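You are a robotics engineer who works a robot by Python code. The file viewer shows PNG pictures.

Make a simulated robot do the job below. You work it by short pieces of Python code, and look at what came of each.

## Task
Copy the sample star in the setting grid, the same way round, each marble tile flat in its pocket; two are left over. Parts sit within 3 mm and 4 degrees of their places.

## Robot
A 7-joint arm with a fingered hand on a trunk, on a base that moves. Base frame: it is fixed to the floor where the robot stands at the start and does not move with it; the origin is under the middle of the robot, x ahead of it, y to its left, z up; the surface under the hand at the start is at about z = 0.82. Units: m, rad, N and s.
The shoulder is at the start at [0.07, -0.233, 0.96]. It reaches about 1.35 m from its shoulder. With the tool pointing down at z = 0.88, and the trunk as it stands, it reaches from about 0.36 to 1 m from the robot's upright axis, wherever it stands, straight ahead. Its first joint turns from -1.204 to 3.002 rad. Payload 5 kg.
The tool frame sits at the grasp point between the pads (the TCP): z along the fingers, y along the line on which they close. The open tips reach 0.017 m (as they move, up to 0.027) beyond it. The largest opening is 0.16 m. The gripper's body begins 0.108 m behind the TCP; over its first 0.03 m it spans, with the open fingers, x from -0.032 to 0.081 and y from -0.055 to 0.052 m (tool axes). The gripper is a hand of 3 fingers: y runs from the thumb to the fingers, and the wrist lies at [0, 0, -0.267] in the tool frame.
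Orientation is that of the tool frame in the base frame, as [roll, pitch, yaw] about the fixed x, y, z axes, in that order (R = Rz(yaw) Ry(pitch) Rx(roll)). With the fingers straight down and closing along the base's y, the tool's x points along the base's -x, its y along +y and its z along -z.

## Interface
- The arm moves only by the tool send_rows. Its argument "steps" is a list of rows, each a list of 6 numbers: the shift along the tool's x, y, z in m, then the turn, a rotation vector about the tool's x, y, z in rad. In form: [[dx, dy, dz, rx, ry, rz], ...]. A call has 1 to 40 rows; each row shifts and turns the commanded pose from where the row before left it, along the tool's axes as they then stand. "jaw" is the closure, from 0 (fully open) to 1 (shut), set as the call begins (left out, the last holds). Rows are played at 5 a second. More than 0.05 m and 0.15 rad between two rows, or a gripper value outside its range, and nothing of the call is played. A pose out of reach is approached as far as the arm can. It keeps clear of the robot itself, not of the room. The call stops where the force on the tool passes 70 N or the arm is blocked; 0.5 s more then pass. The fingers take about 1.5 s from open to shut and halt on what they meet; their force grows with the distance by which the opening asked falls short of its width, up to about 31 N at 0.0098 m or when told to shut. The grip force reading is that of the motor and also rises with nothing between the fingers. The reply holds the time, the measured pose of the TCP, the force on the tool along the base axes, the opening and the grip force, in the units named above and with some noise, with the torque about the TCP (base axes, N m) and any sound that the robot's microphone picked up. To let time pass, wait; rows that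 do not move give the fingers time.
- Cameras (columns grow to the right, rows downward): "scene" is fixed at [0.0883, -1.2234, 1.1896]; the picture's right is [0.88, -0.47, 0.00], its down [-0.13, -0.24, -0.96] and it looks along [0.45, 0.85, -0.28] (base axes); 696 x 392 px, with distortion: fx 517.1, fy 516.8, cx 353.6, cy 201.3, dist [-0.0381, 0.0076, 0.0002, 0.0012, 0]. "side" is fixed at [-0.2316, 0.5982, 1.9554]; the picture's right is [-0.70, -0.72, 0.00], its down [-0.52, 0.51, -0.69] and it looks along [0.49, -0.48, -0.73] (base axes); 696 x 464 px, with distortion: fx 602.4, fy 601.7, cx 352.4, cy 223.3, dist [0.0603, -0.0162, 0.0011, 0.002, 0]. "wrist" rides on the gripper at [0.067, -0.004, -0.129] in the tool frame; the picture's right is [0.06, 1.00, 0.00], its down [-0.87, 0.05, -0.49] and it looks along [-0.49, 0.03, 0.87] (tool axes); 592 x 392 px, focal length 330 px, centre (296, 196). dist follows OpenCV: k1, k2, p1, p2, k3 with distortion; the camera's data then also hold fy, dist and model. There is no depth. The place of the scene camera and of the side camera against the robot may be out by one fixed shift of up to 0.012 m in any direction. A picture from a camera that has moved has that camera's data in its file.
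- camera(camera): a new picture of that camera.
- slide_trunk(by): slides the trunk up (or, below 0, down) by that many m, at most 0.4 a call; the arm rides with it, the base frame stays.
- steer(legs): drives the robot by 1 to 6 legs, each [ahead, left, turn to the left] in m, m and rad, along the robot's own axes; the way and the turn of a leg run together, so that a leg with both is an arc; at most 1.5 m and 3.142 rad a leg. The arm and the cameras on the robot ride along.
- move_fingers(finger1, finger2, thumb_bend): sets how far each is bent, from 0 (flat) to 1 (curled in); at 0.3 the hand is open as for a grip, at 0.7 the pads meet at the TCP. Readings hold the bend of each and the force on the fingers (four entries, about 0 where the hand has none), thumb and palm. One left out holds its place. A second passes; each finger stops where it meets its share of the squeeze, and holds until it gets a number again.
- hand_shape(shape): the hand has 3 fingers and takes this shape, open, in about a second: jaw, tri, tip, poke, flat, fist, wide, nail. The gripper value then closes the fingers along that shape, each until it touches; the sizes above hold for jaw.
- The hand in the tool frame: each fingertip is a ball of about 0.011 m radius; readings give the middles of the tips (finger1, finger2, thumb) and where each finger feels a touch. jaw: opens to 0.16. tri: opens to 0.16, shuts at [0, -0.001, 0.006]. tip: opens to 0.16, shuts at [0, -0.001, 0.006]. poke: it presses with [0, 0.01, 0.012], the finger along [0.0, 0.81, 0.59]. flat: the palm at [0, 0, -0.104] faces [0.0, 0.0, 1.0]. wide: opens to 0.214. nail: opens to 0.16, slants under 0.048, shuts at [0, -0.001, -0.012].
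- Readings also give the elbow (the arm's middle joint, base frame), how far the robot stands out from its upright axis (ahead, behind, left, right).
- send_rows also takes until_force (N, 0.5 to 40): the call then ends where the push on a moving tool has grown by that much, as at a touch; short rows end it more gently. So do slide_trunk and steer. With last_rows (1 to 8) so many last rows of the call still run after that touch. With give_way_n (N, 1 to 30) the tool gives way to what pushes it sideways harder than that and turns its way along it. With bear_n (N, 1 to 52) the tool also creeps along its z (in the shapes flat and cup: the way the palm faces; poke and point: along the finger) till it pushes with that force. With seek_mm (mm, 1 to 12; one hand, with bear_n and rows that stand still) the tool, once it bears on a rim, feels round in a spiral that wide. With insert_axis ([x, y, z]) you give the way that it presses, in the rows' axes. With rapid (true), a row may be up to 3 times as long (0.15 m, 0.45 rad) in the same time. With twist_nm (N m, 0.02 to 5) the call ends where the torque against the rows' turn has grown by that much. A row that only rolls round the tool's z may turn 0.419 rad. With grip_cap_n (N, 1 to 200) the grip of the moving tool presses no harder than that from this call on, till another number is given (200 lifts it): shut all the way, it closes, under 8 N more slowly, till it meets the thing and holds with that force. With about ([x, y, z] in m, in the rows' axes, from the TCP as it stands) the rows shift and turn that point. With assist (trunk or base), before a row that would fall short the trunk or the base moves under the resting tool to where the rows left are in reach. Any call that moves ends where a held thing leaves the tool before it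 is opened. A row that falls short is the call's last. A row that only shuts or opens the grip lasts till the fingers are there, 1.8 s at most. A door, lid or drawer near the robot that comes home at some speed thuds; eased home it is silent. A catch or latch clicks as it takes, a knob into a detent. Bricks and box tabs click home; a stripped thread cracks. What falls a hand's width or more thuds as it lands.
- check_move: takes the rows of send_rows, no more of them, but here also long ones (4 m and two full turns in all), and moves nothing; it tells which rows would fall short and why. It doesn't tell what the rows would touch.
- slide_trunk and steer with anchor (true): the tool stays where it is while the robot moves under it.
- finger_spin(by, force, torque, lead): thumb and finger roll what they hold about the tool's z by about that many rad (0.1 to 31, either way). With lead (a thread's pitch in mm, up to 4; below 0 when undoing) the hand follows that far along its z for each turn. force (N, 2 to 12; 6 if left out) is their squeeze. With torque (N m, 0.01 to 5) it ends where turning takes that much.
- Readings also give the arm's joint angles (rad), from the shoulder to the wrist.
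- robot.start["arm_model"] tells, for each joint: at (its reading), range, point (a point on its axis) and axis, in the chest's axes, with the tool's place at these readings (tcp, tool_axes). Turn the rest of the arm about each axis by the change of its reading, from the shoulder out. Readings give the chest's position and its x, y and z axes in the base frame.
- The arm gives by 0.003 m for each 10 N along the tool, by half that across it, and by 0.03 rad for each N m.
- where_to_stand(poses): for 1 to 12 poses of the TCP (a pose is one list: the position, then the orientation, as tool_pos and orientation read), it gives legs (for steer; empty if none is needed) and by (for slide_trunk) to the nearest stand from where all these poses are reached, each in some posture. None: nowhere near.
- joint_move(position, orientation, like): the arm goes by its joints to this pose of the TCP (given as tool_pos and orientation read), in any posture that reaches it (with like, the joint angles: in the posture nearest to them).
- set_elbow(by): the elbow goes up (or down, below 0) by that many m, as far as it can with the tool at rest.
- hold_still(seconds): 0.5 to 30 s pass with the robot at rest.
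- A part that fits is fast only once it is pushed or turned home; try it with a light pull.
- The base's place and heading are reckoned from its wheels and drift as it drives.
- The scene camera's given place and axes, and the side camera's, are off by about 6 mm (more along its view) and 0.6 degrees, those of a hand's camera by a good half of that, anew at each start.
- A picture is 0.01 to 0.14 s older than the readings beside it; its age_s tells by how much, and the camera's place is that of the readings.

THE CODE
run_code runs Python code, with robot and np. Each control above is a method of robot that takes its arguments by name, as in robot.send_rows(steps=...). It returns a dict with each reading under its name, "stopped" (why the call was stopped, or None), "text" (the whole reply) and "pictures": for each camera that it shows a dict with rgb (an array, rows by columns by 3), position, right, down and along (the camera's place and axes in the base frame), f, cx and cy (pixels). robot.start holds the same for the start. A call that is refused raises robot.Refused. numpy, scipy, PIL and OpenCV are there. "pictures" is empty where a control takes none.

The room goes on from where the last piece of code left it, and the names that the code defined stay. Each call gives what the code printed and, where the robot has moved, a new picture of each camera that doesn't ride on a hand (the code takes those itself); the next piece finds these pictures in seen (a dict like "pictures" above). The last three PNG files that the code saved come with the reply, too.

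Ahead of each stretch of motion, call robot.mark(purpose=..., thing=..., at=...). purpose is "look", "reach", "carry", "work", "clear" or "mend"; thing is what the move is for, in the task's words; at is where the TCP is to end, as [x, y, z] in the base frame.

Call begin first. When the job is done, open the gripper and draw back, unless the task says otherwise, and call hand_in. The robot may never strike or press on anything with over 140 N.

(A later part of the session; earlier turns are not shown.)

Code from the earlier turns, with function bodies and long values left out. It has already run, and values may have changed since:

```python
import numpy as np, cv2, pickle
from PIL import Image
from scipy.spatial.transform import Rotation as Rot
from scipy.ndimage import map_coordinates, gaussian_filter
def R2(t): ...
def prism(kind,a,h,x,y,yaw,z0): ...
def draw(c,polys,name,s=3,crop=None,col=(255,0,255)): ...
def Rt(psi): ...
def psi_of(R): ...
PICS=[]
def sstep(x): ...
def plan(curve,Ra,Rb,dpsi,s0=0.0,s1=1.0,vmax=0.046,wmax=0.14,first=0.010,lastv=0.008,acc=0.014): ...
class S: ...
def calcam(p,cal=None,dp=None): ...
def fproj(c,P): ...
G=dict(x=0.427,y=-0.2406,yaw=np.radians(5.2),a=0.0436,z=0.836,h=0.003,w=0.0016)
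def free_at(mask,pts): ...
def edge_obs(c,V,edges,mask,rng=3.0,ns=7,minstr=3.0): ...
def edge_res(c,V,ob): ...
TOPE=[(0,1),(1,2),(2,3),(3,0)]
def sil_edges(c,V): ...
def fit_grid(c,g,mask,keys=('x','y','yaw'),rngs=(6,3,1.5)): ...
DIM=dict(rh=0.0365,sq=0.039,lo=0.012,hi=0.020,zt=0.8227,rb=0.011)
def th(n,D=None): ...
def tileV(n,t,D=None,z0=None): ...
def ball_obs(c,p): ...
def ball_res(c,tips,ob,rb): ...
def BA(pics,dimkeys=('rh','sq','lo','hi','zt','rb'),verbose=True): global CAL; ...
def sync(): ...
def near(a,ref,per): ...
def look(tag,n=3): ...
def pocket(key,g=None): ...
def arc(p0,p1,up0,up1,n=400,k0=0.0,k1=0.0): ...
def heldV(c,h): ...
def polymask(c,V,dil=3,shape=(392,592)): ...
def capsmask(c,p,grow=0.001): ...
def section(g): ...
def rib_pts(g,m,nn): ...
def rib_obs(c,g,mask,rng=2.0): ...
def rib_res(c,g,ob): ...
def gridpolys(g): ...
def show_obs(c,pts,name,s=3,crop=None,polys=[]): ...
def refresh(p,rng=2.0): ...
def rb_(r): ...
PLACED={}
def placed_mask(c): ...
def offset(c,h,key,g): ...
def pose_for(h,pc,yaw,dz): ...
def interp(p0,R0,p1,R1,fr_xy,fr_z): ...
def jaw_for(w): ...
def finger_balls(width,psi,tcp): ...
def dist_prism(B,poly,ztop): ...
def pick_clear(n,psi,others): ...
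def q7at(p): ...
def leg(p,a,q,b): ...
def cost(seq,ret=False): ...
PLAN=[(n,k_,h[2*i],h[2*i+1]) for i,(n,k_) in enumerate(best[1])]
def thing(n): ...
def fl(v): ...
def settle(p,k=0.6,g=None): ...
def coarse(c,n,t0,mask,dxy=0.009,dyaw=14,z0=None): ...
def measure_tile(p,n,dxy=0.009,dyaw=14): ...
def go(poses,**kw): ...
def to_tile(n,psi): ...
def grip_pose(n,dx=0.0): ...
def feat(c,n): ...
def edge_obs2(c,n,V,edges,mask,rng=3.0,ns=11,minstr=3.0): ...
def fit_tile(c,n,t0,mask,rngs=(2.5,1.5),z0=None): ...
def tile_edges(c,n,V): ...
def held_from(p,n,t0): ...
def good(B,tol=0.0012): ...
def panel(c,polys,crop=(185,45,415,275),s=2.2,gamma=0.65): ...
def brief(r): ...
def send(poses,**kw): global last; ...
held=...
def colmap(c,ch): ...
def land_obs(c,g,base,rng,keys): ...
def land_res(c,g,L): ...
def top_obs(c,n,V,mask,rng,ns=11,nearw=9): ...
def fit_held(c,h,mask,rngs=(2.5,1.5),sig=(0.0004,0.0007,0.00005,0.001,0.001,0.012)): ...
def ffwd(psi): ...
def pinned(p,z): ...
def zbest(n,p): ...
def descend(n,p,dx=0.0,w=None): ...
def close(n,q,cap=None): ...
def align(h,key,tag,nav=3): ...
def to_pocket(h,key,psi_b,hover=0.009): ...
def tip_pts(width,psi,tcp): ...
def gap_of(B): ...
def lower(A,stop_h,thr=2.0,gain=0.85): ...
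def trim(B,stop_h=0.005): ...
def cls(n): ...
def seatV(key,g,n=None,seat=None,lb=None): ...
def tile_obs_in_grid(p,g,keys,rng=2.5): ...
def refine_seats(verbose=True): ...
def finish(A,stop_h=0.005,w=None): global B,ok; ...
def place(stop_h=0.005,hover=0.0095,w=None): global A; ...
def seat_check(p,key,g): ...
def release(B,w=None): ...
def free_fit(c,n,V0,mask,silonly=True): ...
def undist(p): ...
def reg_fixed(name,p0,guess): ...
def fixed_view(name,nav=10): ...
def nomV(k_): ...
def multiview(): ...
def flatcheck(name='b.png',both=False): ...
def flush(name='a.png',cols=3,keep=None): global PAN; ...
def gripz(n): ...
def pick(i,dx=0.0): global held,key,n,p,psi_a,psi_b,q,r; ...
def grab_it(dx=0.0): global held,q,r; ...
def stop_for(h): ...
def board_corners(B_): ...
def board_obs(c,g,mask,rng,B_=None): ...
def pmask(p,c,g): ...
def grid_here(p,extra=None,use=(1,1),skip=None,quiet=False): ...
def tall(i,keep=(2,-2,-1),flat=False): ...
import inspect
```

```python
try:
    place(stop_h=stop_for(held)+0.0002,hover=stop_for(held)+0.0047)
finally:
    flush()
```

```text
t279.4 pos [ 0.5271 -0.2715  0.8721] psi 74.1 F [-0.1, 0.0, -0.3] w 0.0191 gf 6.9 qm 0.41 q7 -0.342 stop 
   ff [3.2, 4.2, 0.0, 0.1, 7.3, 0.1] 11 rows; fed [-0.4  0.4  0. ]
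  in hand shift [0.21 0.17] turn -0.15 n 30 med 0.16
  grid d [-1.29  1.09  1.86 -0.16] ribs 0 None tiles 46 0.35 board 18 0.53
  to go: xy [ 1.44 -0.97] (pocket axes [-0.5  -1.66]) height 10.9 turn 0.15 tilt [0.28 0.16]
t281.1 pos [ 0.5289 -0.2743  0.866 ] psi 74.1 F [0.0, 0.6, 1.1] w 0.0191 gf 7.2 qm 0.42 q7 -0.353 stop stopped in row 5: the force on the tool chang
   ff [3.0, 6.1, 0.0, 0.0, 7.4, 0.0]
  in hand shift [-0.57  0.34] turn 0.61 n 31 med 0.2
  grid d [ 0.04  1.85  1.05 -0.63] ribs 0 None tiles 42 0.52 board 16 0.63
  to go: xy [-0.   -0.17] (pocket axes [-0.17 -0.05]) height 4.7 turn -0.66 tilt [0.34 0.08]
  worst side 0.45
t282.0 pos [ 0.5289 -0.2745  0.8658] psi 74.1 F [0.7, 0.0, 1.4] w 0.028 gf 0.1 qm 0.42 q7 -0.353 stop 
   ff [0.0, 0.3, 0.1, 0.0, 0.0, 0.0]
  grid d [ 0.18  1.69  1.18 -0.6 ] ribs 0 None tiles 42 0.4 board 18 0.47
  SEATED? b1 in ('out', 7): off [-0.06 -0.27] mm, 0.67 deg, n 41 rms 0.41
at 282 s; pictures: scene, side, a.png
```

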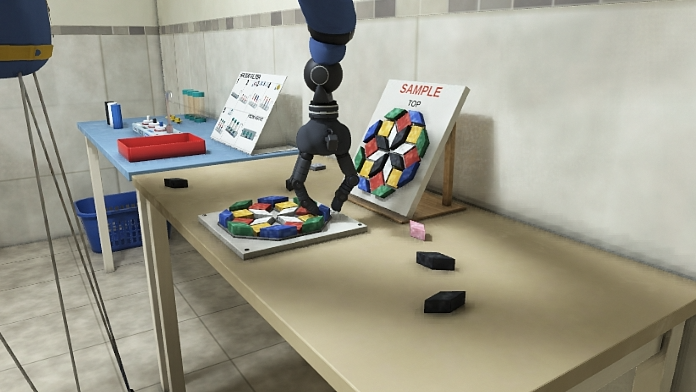

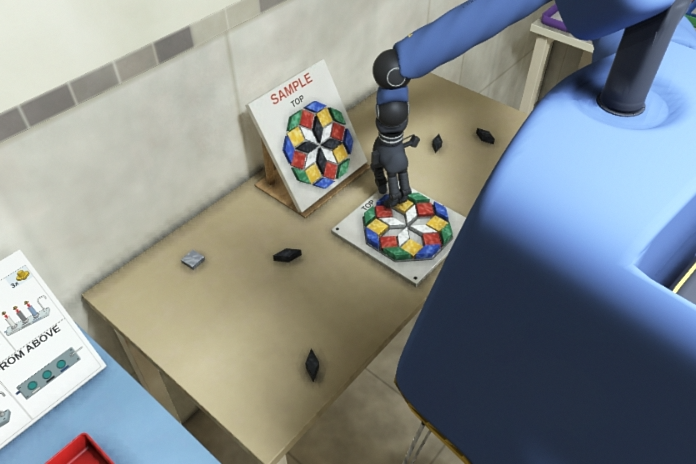

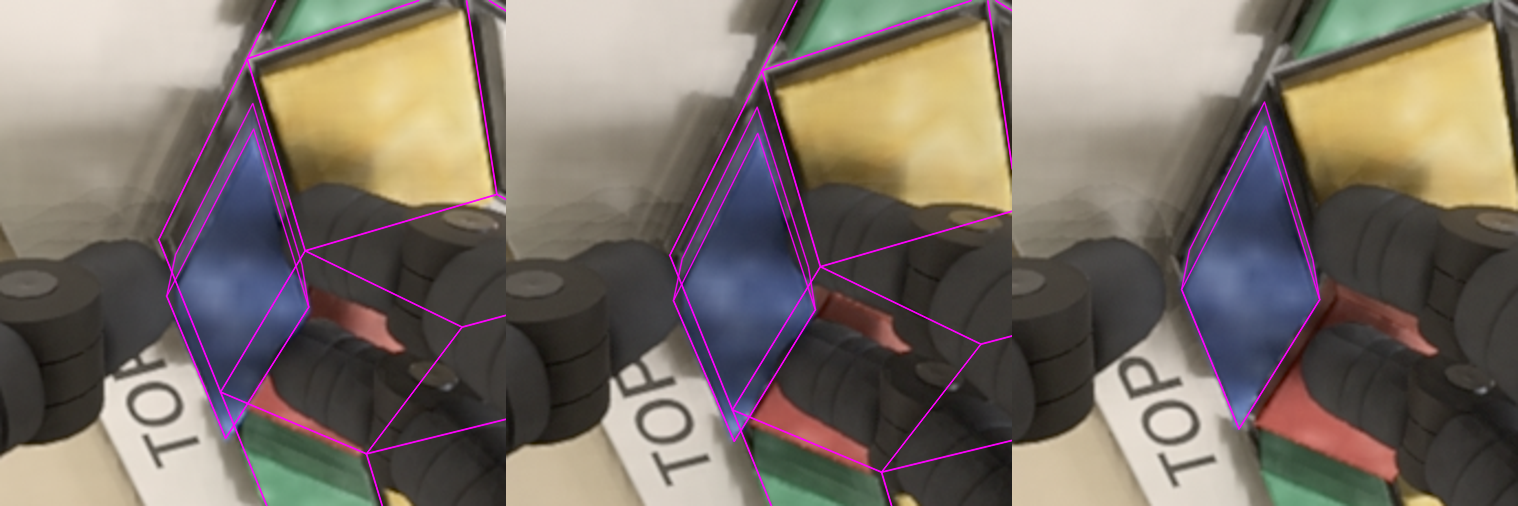

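```python
n,key,psi_a,psi_b=PLAN[19]; print('==',n,key)
try:
    p,k_,e=to_tile(n,psi_a)
    flatcheck()
finally:
    flush()
```

```text
== k1 ('in', 1)
t284.6 pos [0.5767 0.0314 0.8767] psi 61.3 F [-0.4, 0.4, 0.9] w 0.0306 gf 0.1 qm 0.31 q7 0.25 stop 
   cmd-cam [-0.7 -0.3 -1.5] 11 rows
  k1: moved [-0.3  0.2] mm -0.2 deg; n 44 rms 0.46
at 285 s; pictures: scene, side, b.png, a.png
```

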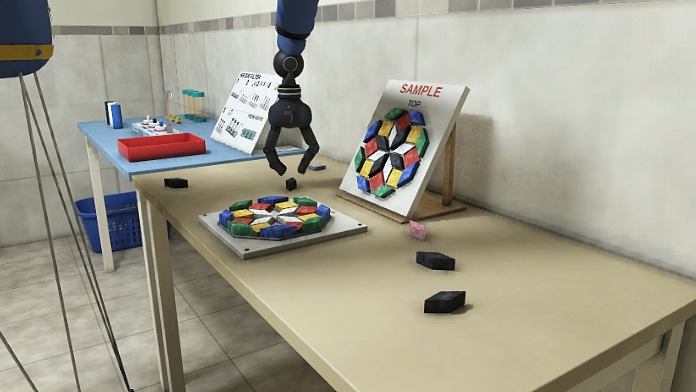

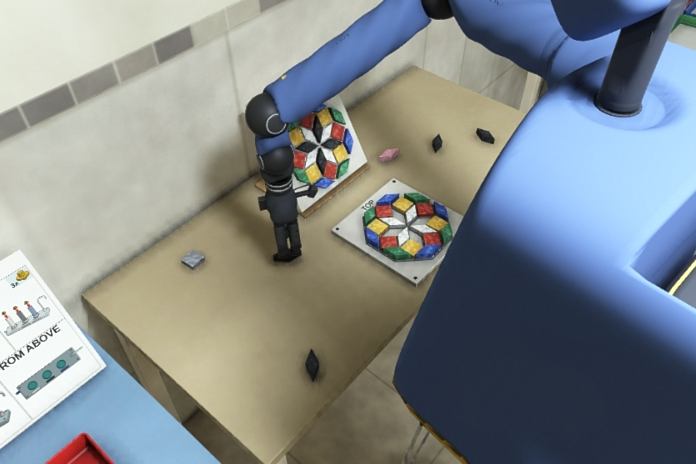

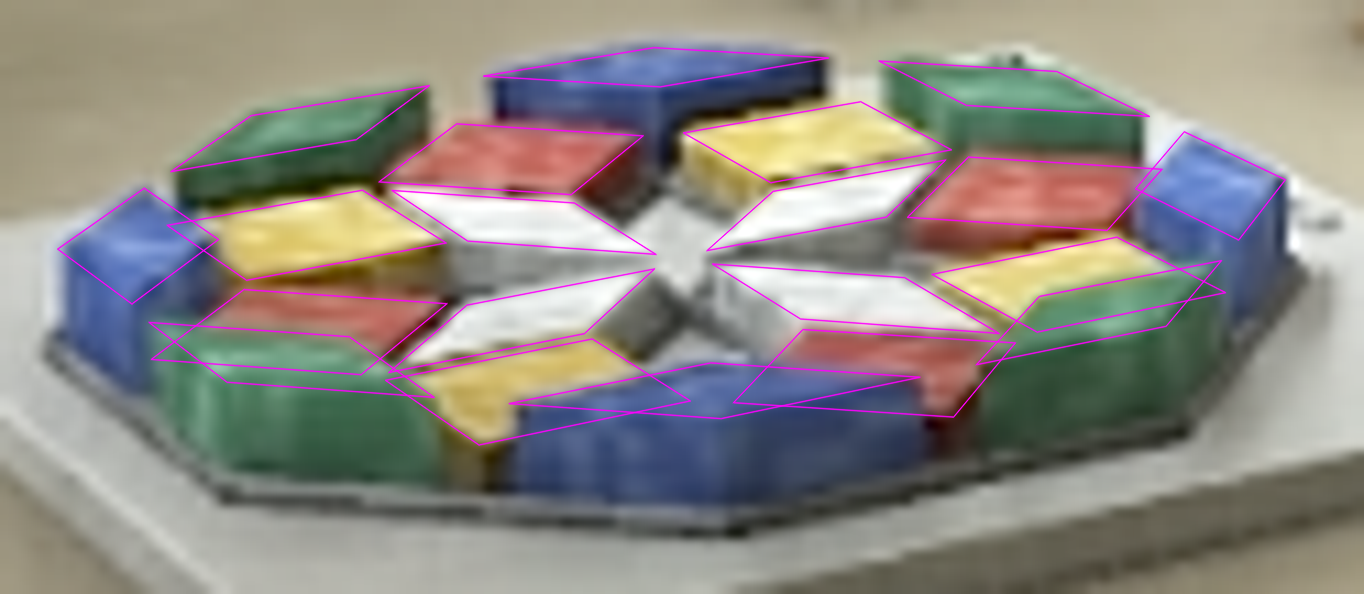

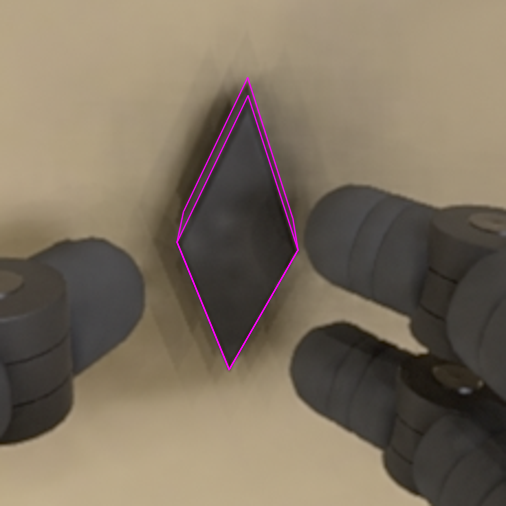

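```python
try:
    grab_it()
finally:
    flush()
```

```text
t286.1 pos [0.5746 0.0324 0.8459] psi 61.3 F [0.0, -0.9, -0.4] w 0.0367 gf 0.1 qm 0.33 q7 0.225 stop 
  k1: moved [-1.8  0. ] mm 0.2 deg; n 44 rms 0.18
  tile in tool mm [-0.6  0.8 26.4] yaw -0.2
t287.6 pos [0.5747 0.0324 0.8459] psi 61.3 F [-0.8, 0.4, -0.1] w 0.0192 gf 7.1 qm 0.33 q7 0.225 stop 
   ff [2.7, 3.8, 0.0, 0.0, 6.7, 0.1] touch [[0.0123, 0.0113, 0.006], [-0.0119, 0.0122, 0.007], [-0.0009, -0.0119, 0.0045]] mean F [-0.06, -0.26, 0.39]
  held mm [-0.4  1.5 26.2] yaw -0.5 n 32 rms 0.47
at 288 s; pictures: scene, side, a.png
```

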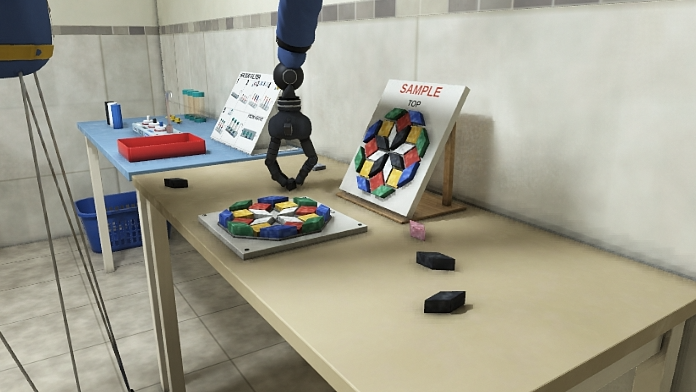

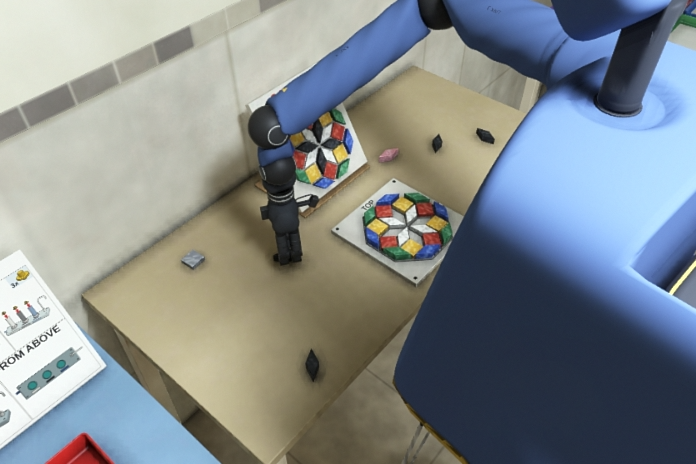

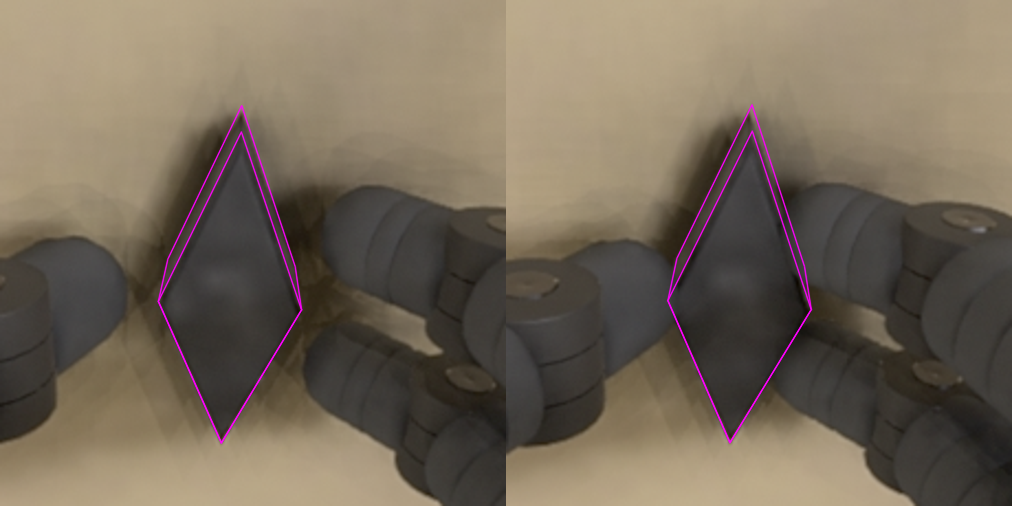

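```python
def dark(p,polys,name='b.png',crop=(240,85,340,255),s=6,lo=8,hi=90):
    c=calcam(p); d=dict(c); d['rgb']=np.clip((c['rgb']-lo)/(hi-lo),0,1)**0.8*255
    draw(d,[], '_t.png',s,crop); a=np.array(Image.open('_t.png'))
    draw(d,polys,'_t.png',s,crop); b=np.array(Image.open('_t.png')); import os; os.remove('_t.png')
    Image.fromarray(np.hstack([a,b])).save(name)
pp=PICS[-1]; print(pp['tag']); c=calcam(pp)
dark(pp,[(heldV(c,held),None)])
print(held['pos'],stop_for(held))
```

```text
k1 grip
[-0.0004  0.0015  0.0262] 0.006076280205363863
at 288 s; pictures: b.png
```

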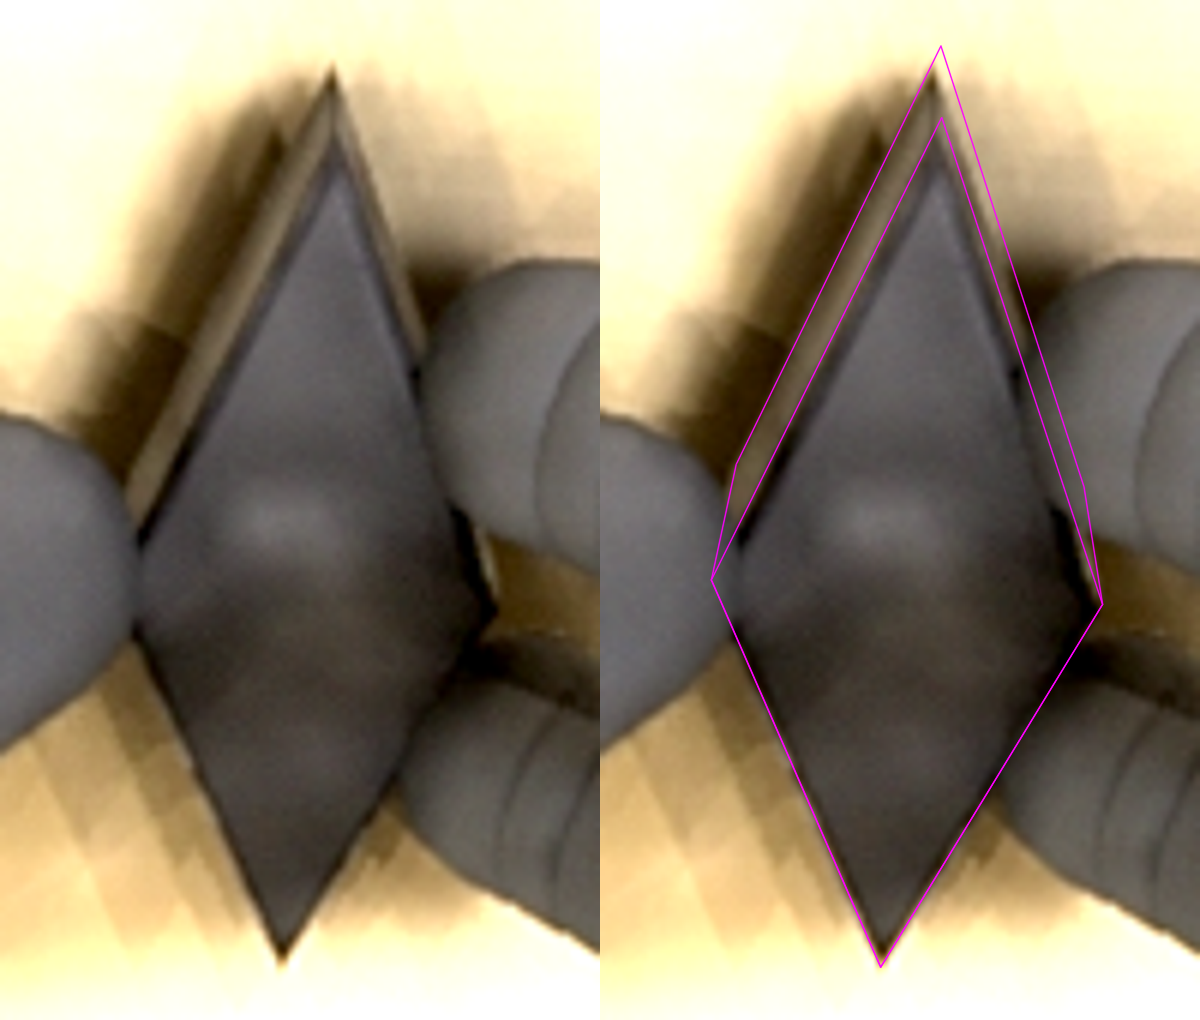

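```python
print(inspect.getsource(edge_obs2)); print(TOPE); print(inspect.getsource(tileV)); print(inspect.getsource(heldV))
from scipy.ndimage import map_coordinates
V=heldV(c,held); qv=fproj(c,V); print(qv.round(1))
import matplotlib
```

```text
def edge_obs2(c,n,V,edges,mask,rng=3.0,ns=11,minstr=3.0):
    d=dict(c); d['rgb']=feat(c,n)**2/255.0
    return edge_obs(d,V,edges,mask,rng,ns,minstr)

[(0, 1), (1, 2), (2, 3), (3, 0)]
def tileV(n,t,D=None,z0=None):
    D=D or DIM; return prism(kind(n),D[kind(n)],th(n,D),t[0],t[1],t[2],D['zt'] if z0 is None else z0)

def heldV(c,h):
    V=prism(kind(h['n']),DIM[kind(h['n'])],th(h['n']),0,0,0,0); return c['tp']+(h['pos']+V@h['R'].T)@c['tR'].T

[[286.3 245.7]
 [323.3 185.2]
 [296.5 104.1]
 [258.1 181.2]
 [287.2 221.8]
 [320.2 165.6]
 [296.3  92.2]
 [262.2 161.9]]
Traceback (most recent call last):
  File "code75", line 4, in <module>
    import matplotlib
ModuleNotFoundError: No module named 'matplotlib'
at 288 s; pictures: none, as the robot has not moved
```

```python
g_=c['rgb'].mean(2); ctr=qv[:4].mean(0)
np.set_printoptions(linewidth=200)
for (i,j) in TOPE:
    d=qv[j]-qv[i]; nn=np.array([-d[1],d[0]])/np.linalg.norm(d); nn*=np.sign(((qv[i]+qv[j])/2-ctr)@nn)
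    print((i,j))
    for t in (0.2,0.4,0.6,0.8):
        s=np.arange(-4,6.1,1.0); P=qv[i]+t*d+s[:,None]*nn
        prof=np.mean([map_coordinates(g_,[(P+u*d/np.linalg.norm(d))[:,1],(P+u*d/np.linalg.norm(d))[:,0]],order=1) for u in(-2,-1,0,1,2)],0)
        print('  ',t,prof.round(0).astype(int))
```

```text
(0, 1)
   0.2 [21 22 21 20 33 47 52 57 61 63 65]
   0.4 [20 20 18 15 18 24 27 27 27 28 32]
   0.6 [18 17 15 13 14 16 17 19 21 22 24]
   0.8 [13 12 10  7  8  9  9  9 10 12 14]
(1, 2)
   0.2 [14 10 11 18 24 28 30 31 32 34 35]
   0.4 [21 17 18 20 22 24 26 27 28 30 31]
   0.6 [30 22 17 22 26 25 17 11 10 10 11]
   0.8 [33 28 25 27 29 33 47 52 51 51 51]
(2, 3)
   0.2 [31 25 27 28 30 34 34 30 26 22 18]
   0.4 [32 26 25 26 31 35 32 27 24 20 17]
   0.6 [26 21 18 19 24 29 28 26 22 17 12]
   0.8 [21 16 11 12 22 28 28 28 25 18 12]
(3, 0)
   0.2 [15 14 12 10 13 20 24 25 25 25 25]
   0.4 [19 18 17 16 23 31 32 32 32 32 33]
   0.6 [23 23 21 21 32 44 45 43 43 44 45]
   0.8 [21 21 19 18 31 47 52 52 55 61 63]
at 288 s; pictures: none, as the robot has not moved
```

```python
_top_obs0=top_obs if '_top_obs0' not in globals() else _top_obs0
_fit_tile0=fit_tile if '_fit_tile0' not in globals() else _fit_tile0
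_fit_held0=fit_held if '_fit_held0' not in globals() else _fit_held0
def kedges(c,V):
    sil=[tuple(e) for e in sil_edges(c,V)]
    bot=[e for e in sil if e[0]>=4 and e[1]>=4]
    return list(TOPE)+bot, {frozenset(e) for e in sil}
def kgrad(c):
    img=np.sqrt(c['rgb']*255.0).astype(np.float32)
    gx=np.dstack([gaussian_filter(img[...,k],0.7,order=(0,1)) for k in range(3)]); gy=np.dstack([gaussian_filter(img[...,k],0.7,order=(1,0)) for k in range(3)])
    return np.dstack([gx,gy]).astype(np.float32)
def kscore(c,GR,V,E,sil,mask,inset=0.6):
    qv=fproj(c,V); ctr=qv[:4].mean(0); ts=np.linspace(0.06,0.94,23)[:,None]; tot=0; cnt=0
    for i,j in E:
        d=qv[j]-qv[i]; L=np.linalg.norm(d); nn=np.array([-d[1],d[0]])/L; nn*=np.sign(((qv[i]+qv[j])/2-ctr)@nn)
        P=qv[i]+ts*d-(inset*nn if frozenset((i,j)) not in sil else (0.3*nn if i>=4 else 0))
        ok=~mask[np.clip(P[:,1].round().astype(int),0,391),np.clip(P[:,0].round().astype(int),0,591)]
        g=cv2.remap(GR[...,:3].copy() if False else GR3[0],P[None,:,0].astype(np.float32),P[None,:,1].astype(np.float32),cv2.INTER_LINEAR)[0]*nn[0]+cv2.remap(GR3[1],P[None,:,0].astype(np.float32),P[None,:,1].astype(np.float32),cv2.INTER_LINEAR)[0]*nn[1]
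        v=np.linalg.norm(g,axis=1) if i>=4 else np.maximum(g.sum(1)/1.732,0.4*np.linalg.norm(g,axis=1))
        tot+=(np.sqrt(v)*ok).sum(); cnt+=ok.sum()
    return tot/(cnt+0.15*23*len(E)),cnt
from scipy.optimize import minimize
def ksearch(c,mkV,mask,sig,span=(0.0012,0.0012,np.radians(1.5))):
    global GR3
    GR=kgrad(c); GR3=(np.ascontiguousarray(GR[...,:3]),np.ascontiguousarray(GR[...,3:])); E,sil=kedges(c,mkV(np.zeros(3)))
    f=lambda x:-kscore(c,GR,mkV(x),E,sil,mask)[0]+0.02*((x/sig)**2).sum()
    cand=sorted([(f(np.array(x)),x) for x in itertools.product(np.linspace(-span[0],span[0],3),np.linspace(-span[1],span[1],7),np.linspace(-span[2],span[2],7))])[:3]
    sc=np.array([0.001,0.001,0.02]); res=[]
    for _,x in cand:
        x=np.array(x)/sc; s=minimize(lambda u:f(u*sc),x,method='Nelder-Mead',options=dict(initial_simplex=np.vstack([x,x+np.diag([0.5,0.25,0.3])]),xatol=0.02,fatol=1e-4)); res.append((s.fun,tuple(s.x*sc)))
    fun,x=min(res); x=np.array(x); return x,-fun,kscore(c,GR,mkV(x),E,sil,mask)[1]
import itertools
def fit_tile(c,n,t0,mask,rngs=(2.5,1.5),z0=None):
    t,ob,e=_fit_tile0(c,n,t0,mask,rngs,z0)
    if n[0]!='k': return t,ob,e
    mv=lambda x:t+np.r_[R2(t[2])@x[:2],x[2]]
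    x,s,cnt=ksearch(c,lambda x:tileV(n,mv(x),z0=z0),mask,np.array([0.002,0.002,0.05])); print('   black refit',(x[:2]*1000).round(2),round(np.degrees(x[2]),2),'score',round(s,2),cnt)
    return mv(x),ob,e
def fit_held(c,h,mask,rngs=(2.5,1.5),**kw):
    if h['n'][0]!='k': return _fit_held0(c,h,mask,rngs,**kw)
    def mk(x): return dict(h,R=h['R']@Rot.from_euler('z',x[2]).as_matrix(),pos=h['pos']+h['R']@np.r_[x[:2],0])
    x,s,cnt=ksearch(c,lambda x:heldV(c,mk(x)),mask,np.array([0.0005,0.0007,0.015]),span=(0.0005,0.001,np.radians(1.2))); h2=mk(x); print('   black score',round(s,2),cnt)
    ob=_top_obs0(c,h['n'],heldV(c,h2),mask,1.5,nearw=6)
    return h2,np.r_[h2['pos']-h['pos'],0,0,x[2]],ob,edge_res(c,heldV(c,h2),ob)
import time
t_=time.time()
pp=PICS[-1]; c=calcam(pinned(pp,zbest(n,pp))); mk_=capsmask(c,pp,0.0005)
t,ob,e=fit_tile(c,n,pp['tile'],mk_)
h=dict(n=n,pos=c['tR'].T@(np.r_[t[:2],DIM['zt']]-c['tp']),R=c['tR'].T@Rot.from_euler('z',t[2]).as_matrix()); h['yaw']=np.degrees(near(t[2]-psi_of(c['tR']),0,np.pi/2))
print(h['pos']*1000,h['yaw'],time.time()-t_)
c=calcam(pp); dark(pp,[(heldV(c,h),None)])
print(fit_held(c,held,capsmask(c,pp,0.0007))[1])
```

```text
   black refit [ 0.25 -0.16] 0.52 score 3.44 110
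[-0.5936  1.3051 26.2242] 0.04045744272193771 0.651979923248291
   black score 3.43 108
[-0.0002 -0.0002  0.      0.      0.      0.0087]
at 288 s; pictures: b.png
```

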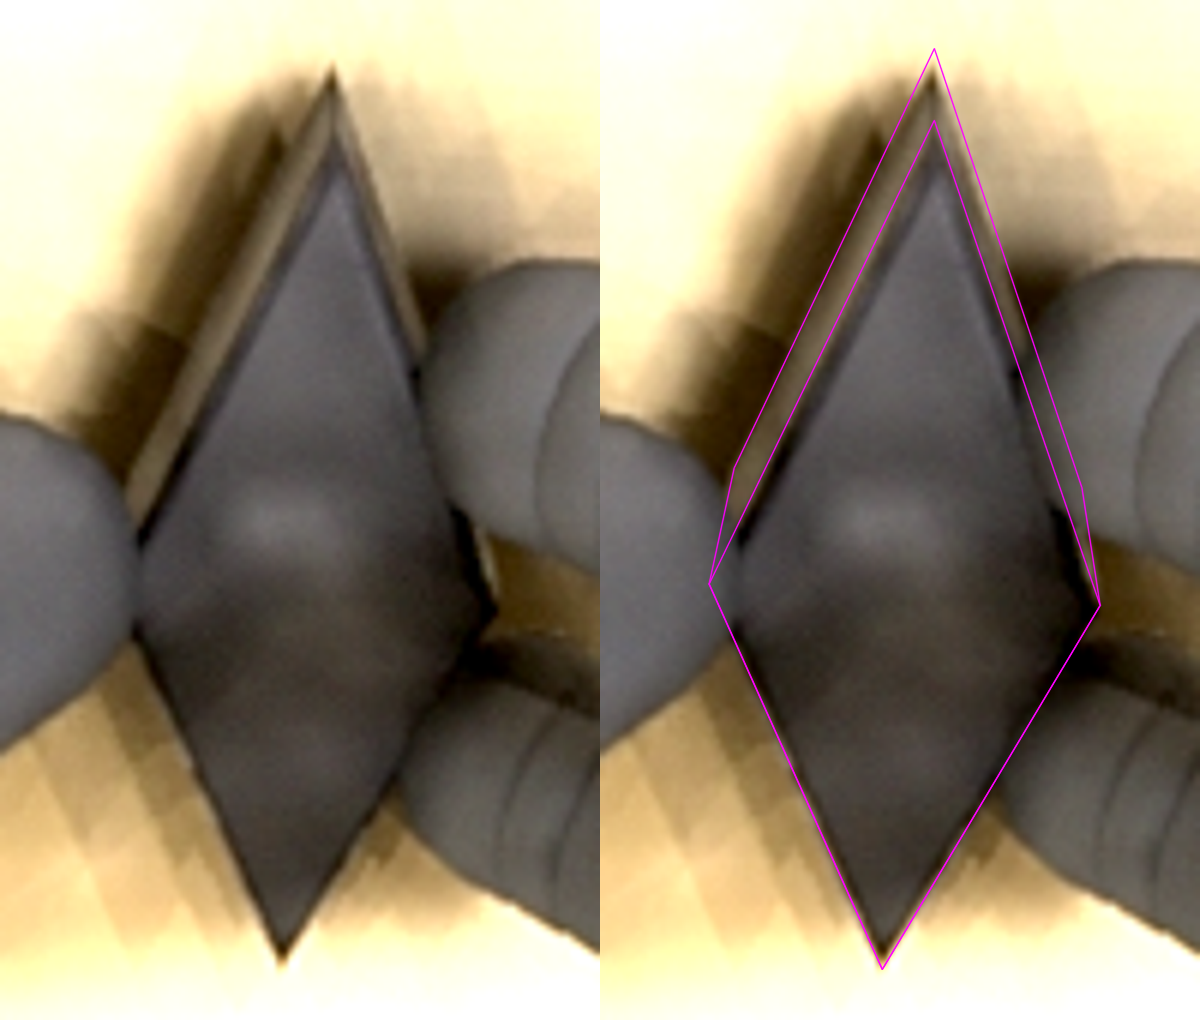

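```python
held=h
def polydist(A,B):
    # separating-axis gap between two convex polygons (lower bound of the distance)
    best=-1
    for P,Q in((A,B),(B,A)):
        cp=P.mean(0)
        for i in range(len(P)):
            d=P[(i+1)%len(P)]-P[i]; nn=np.array([-d[1],d[0]])/np.linalg.norm(d); nn*=np.sign((P[i]-cp)@nn)
            best=max(best,((Q-P[i])@nn).min())
    return best
def pocket_path(h,key,psi_b,hover,p0=None,R0=None,psi0=None,k1=0.45,up=0.004):
    p0=S.p if p0 is None else p0; R0=S.R if R0 is None else R0; psi0=S.psi if psi0 is None else psi0
    n=h['n']; pc,pa=pocket(key); Rw=Rt(psi_b)@h['R']; yaw=near(pa,np.arctan2(Rw[1,0],Rw[0,0]),np.pi)
    psi=psi_b+yaw-np.arctan2(Rw[1,0],Rw[0,0]); R1=Rt(psi); ff=ffwd(psi); tgt=pc+[0,0,hover]-R1@h['pos']
    top=0.832+0.021+0.022+h['pos'][2]
    return plan(arc(p0,tgt+ff,top,top+up,k0=0.35,k1=k1),R0,R1,psi-psi0,0.08,0.88,first=0.004,lastv=0.003,acc=0.010),psi,ff,tgt
def clearance(h,poses,verbose=True):
    V0=prism('rh',DIM['rh'],th(h['n']),0,0,0,0); prev=(S.p,S.R); worst=1
    for k,(p_,R_) in enumerate(poses):
        V=p_+(h['pos']+V0@h['R'].T)@R_.T; zb=V[:,2].min(); out=[]
        for k2,n2 in PLACED.items():
            W=seatV(k2,G); dz=zb-W[:,2].max(); dxy=polydist(V[:4,:2],W[:4,:2]); out.append((max(dz,dxy) if min(dz,dxy)<0 else np.hypot(dz,dxy),n2,dz,dxy))
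        m=min(out); worst=min(worst,m[0])
        if verbose: print(k,(p_*1000).round(0),'clear %.1f to %s (dz %.1f, dxy %.1f)'%(m[0]*1000,m[1],m[2]*1000,m[3]*1000))
    return worst
poses,*_=pocket_path(held,key,psi_b,0.0145); clearance(held,poses)
```

```text
0 [575.  32. 854.] clear 126.8 to g2 (dz -26.2, dxy 126.8)
1 [575.  31. 870.] clear 126.7 to g2 (dz -10.3, dxy 126.7)
2 [569.  20. 890.] clear 124.0 to g2 (dz 9.9, dxy 123.6)
3 [554.  -7. 900.] clear 116.1 to g2 (dz 20.5, dxy 114.3)
4 [533. -43. 902.] clear 83.1 to b2 (dz 22.5, dxy 80.0)
5 [512. -81. 903.] clear 44.6 to b2 (dz 23.2, dxy 38.1)
6 [ 492. -118.  904.] clear 23.8 to b2 (dz 23.8, dxy -3.7)
7 [ 472. -154.  904.] clear 24.2 to b2 (dz 24.2, dxy -33.3)
8 [ 456. -182.  902.] clear 22.0 to b2 (dz 22.0, dxy -11.6)
9 [ 445. -201.  894.] clear 15.5 to b2 (dz 14.1, dxy 6.6)
10 [ 444. -204.  880.] clear 9.2 to b2 (dz -0.1, dxy 9.2)
11 [ 444. -204.  874.] clear 5.5 to r1 (dz 2.9, dxy 4.7)
at 288 s; pictures: none, as the robot has not moved
```

```python
try:
    A=to_pocket(held,key,psi_b,0.0145)
finally:
    flush()
c=calcam(A['p']); dark(A['p'],[(heldV(c,A['h']),None)],hi=130)
```

```text
t290.5 pos [ 0.4422 -0.203   0.8743] psi 72.6 F [-0.1, 0.2, -0.6] w 0.0187 gf 6.9 qm 0.38 q7 -0.103 stop 
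   ff [2.7, 3.8, 0.0, 0.0, 6.6, 0.2] 12 rows; fed [-0.3  0.3  0. ]
   black score 3.78 111
  in hand shift [ 0.05 -0.14] turn -0.02 n 33 med 0.22
  grid d [-0.27 -0.48 -0.83  1.17] ribs 15 0.12 tiles 51 0.22 board 15 0.32
  to go: xy [ 0.54 -0.59] (pocket axes [-0.41 -0.69]) height 14.2 turn 0.23 tilt [-0.06  0.29]
at 291 s; pictures: scene, side, a.png, b.png
```

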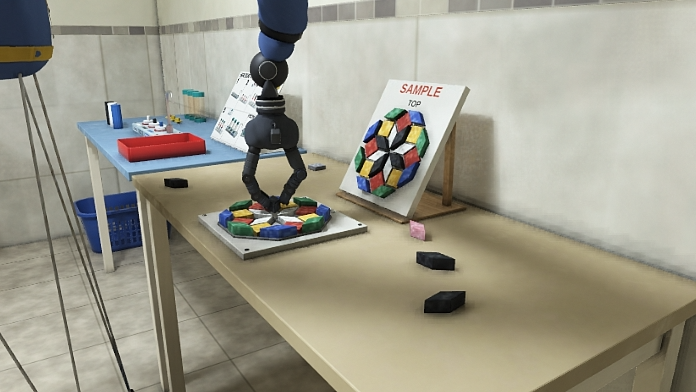

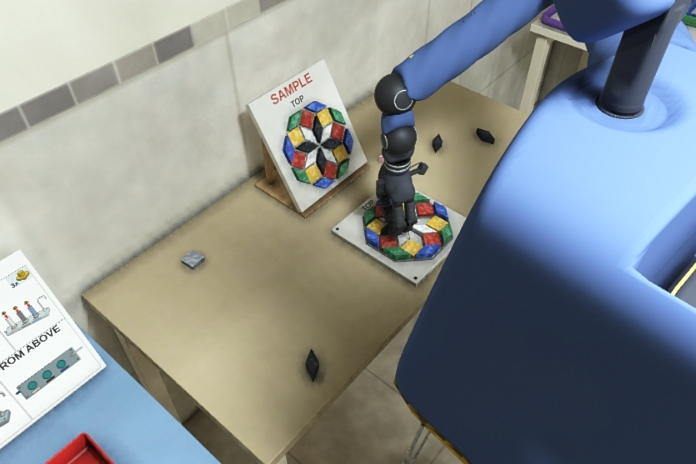

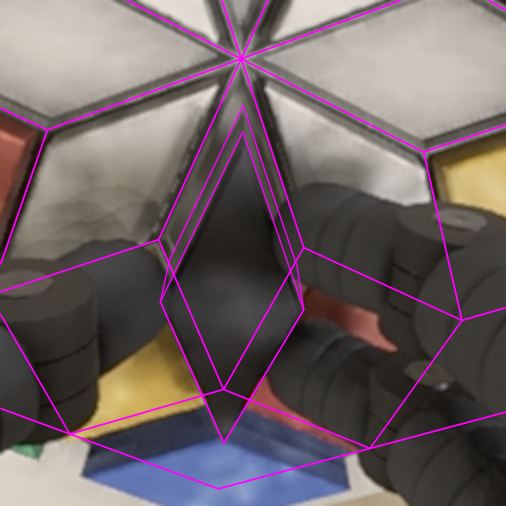

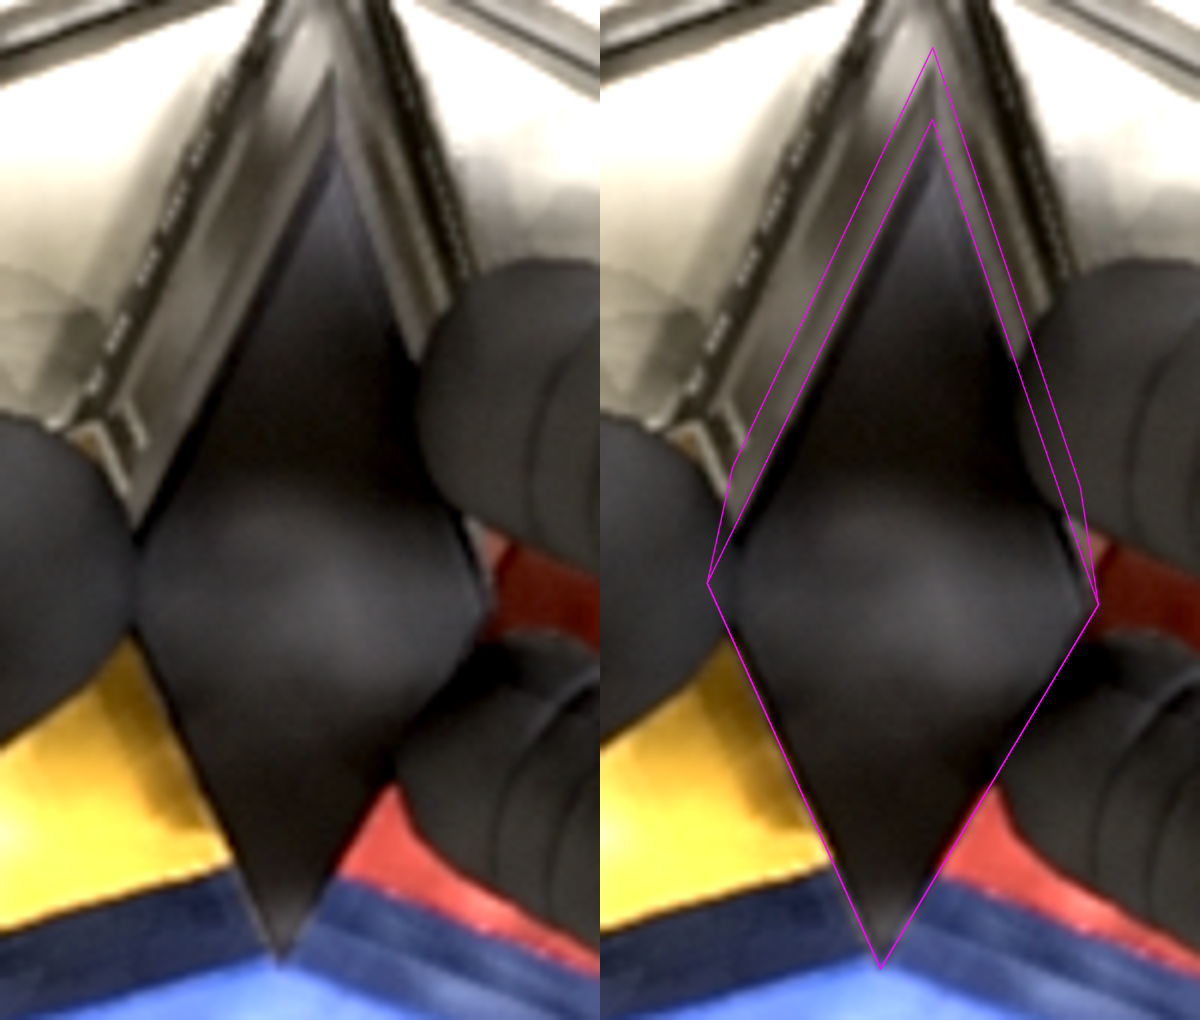

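```python
try:
    finish(A,stop_for(held)+0.0002)
finally:
    flush()
pp=PICS[-1]; c=calcam(pp); dark(pp,[(seatV(key,pp['g']),None)],hi=130) if 'g' in pp else None
```

```text
t292.0 pos [ 0.4436 -0.2036  0.866 ] psi 72.6 F [0.5, 0.1, -0.4] w 0.0187 gf 6.6 qm 0.39 q7 -0.113 stop 
   ff [2.7, 3.7, 0.1, 0.0, 6.4, 0.1]
   black score 3.4 111
  in hand shift [-0.03 -0.21] turn -0.06 n 34 med 0.25
  grid d [-1.73 -0.11  0.25 -0.46] ribs 18 0.04 tiles 48 0.25 board 12 0.36
  to go: xy [-1.19  0.42] (pocket axes [0.05 1.26]) height 7.0 turn 0.28 tilt [0.09 0.4 ]
  worst side 1.33
t292.6 pos [ 0.4431 -0.2032  0.867 ] psi 73.1 F [-0.1, 0.1, -0.9] w 0.0187 gf 7.1 qm 0.39 q7 -0.122 stop 
   black score 3.26 111
  in hand shift [ 0.1  -0.19] turn -0.14 n 32 med 0.24
  grid d [-0.63 -0.19  0.63 -0.7 ] ribs 17 0.06 tiles 48 0.19 board 13 0.11
  to go: xy [0.32 0.5 ] (pocket axes [ 0.57 -0.16]) height 7.7 turn -0.17 tilt [0.07 0.28]
  worst side 0.45
t293.5 pos [ 0.4432 -0.2031  0.8672] psi 73.1 F [-0.7, -0.5, 1.2] w 0.028 gf 0.0 qm 0.39 q7 -0.122 stop 
   ff [0.0, 0.1, 0.1, 0.1, 0.0, 0.1]
  grid d [-0.56 -0.14  0.62 -0.78] ribs 18 0.03 tiles 49 0.13 board 13 0.1
   black refit [-0.22 -0.  ] -0.12 score 3.56 138
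  SEATED? k1 in ('in', 1): off [0.4  0.24] mm, -0.20 deg, n 44 rms 0.22
at 294 s; pictures: scene, side, a.png, b.png
```

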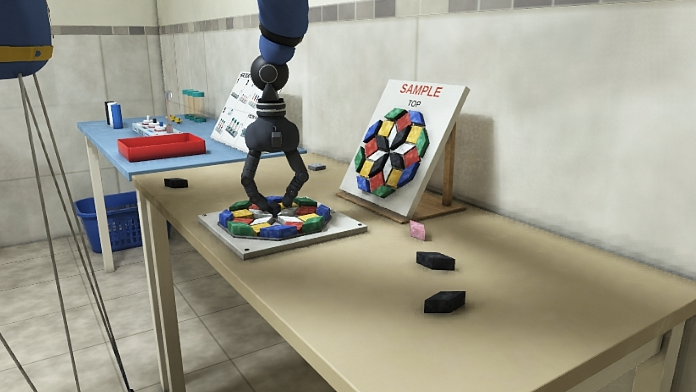

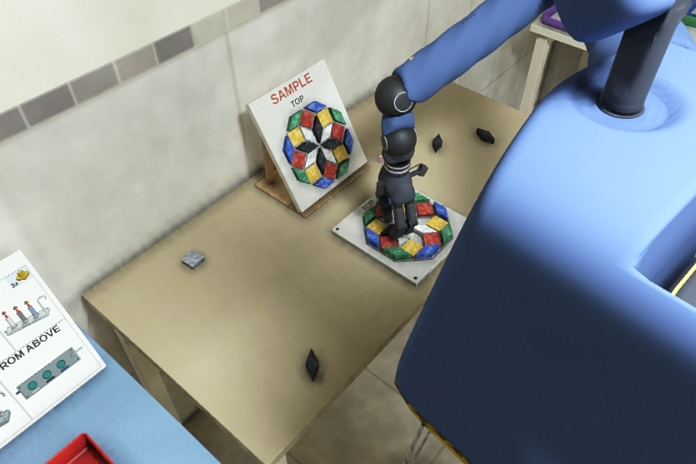

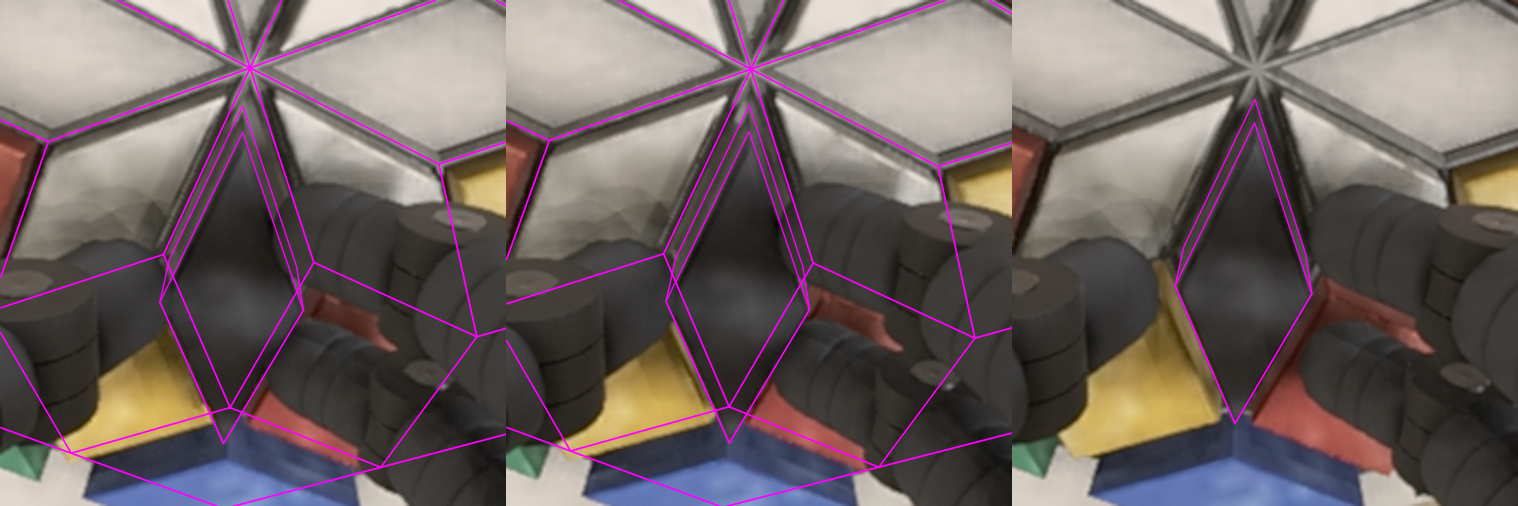

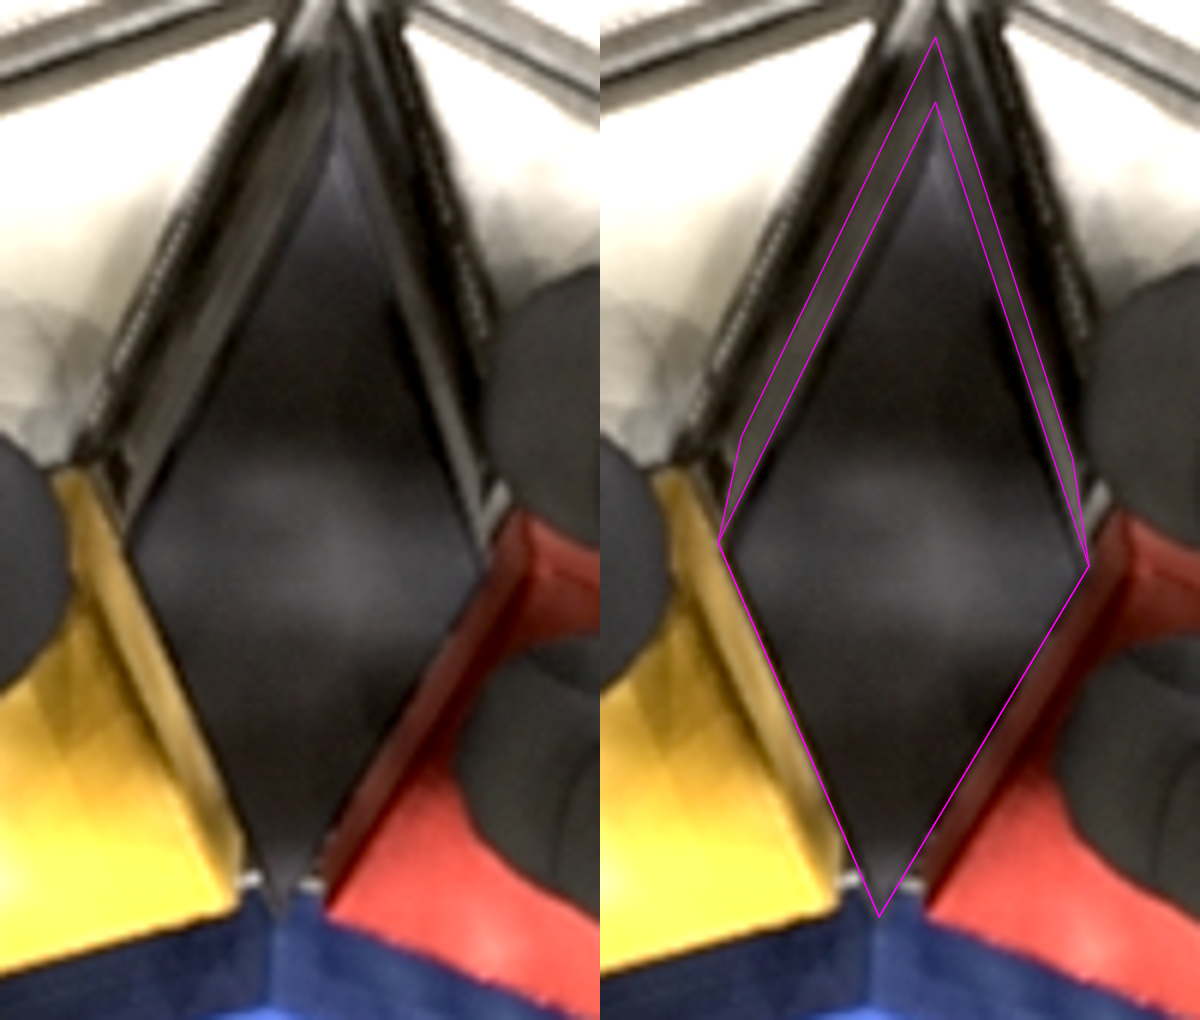

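```python
try:
    pick(20); flatcheck()
finally:
    flush()
poses,*_=pocket_path(held,key,psi_b,0.0145); clearance(held,poses)
pp=PICS[-1]; c=calcam(pp); dark(pp,[(heldV(c,held),None)],name='c.png',s=4)
```

```text
== k2 ('in', 3)
t296.7 pos [0.3056 0.1921 0.8771] psi 140.2 F [-0.2, -0.2, 0.8] w 0.0281 gf 0.1 qm 0.24 q7 -0.445 stop 
   cmd-cam [ 0.4 -0.7 -0.5] 14 rows
   black refit [-0.07  0.03] 0.18 score 3.81 138
  k2: moved [0.2 1.8] mm 1.1 deg; n 44 rms 0.17
t297.9 pos [0.3057 0.1929 0.846 ] psi 141.0 F [0.3, -0.5, 0.5] w 0.0359 gf 0.0 qm 0.27 q7 -0.501 stop 
   black refit [-0.07 -0.01] -0.16 score 3.97 138
  k2: moved [ 0.4 -0.8] mm -0.2 deg; n 44 rms 0.18
  tile in tool mm [-0.2  1.5 26.6] yaw -0.0
t300.3 pos [0.3057 0.1926 0.8462] psi 141.0 F [0.0, -0.6, -0.4] w 0.0173 gf 7.2 qm 0.27 q7 -0.501 stop 
   ff [2.8, 4.3, 0.0, 0.0, 7.3, 0.1] touch [[0.0114, 0.0121, 0.0059], [-0.0121, 0.0132, 0.0072], [-0.0009, -0.0122, 0.0058]] mean F [0.01, -0.11, -0.16]
   black refit [-0.15  0.01] -0.02 score 3.95 111
  held mm [-0.5  1.8 26.7] yaw -0.5 n 32 rms 0.19
0 [305. 193. 855.] clear 268.9 to r1 (dz -16.1, dxy 268.9)
1 [306. 193. 872.] clear 268.4 to r1 (dz 1.1, dxy 268.4)
2 [309. 177. 893.] clear 256.5 to r1 (dz 21.4, dxy 255.6)
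3 [316. 143. 902.] clear 231.1 to r1 (dz 30.4, dxy 229.1)
4 [325.  99. 903.] clear 198.2 to r1 (dz 31.5, dxy 195.7)
5 [334.  55. 903.] clear 163.9 to r1 (dz 31.9, dxy 160.8)
6 [343.  11. 903.] clear 128.4 to r1 (dz 32.3, dxy 124.2)
7 [351. -33. 904.] clear 92.4 to r1 (dz 32.7, dxy 86.4)
8 [360. -76. 904.] clear 53.8 to b2 (dz 23.8, dxy 48.3)
9 [ 369. -120.  905.] clear 24.8 to g2 (dz 24.2, dxy 5.5)
10 [ 378. -163.  905.] clear 24.6 to g2 (dz 24.6, dxy -16.8)
11 [ 385. -198.  903.] clear 23.1 to b4 (dz 22.7, dxy 4.5)
12 [ 390. -222.  896.] clear 16.8 to b4 (dz 15.2, dxy 7.0)
13 [ 391. -226.  881.] clear 7.4 to b4 (dz 0.4, dxy 7.4)
14 [ 391. -226.  874.] clear 3.0 to y2 (dz 2.8, dxy 1.1)
at 300 s; pictures: scene, side, b.png, a.png, c.png
```

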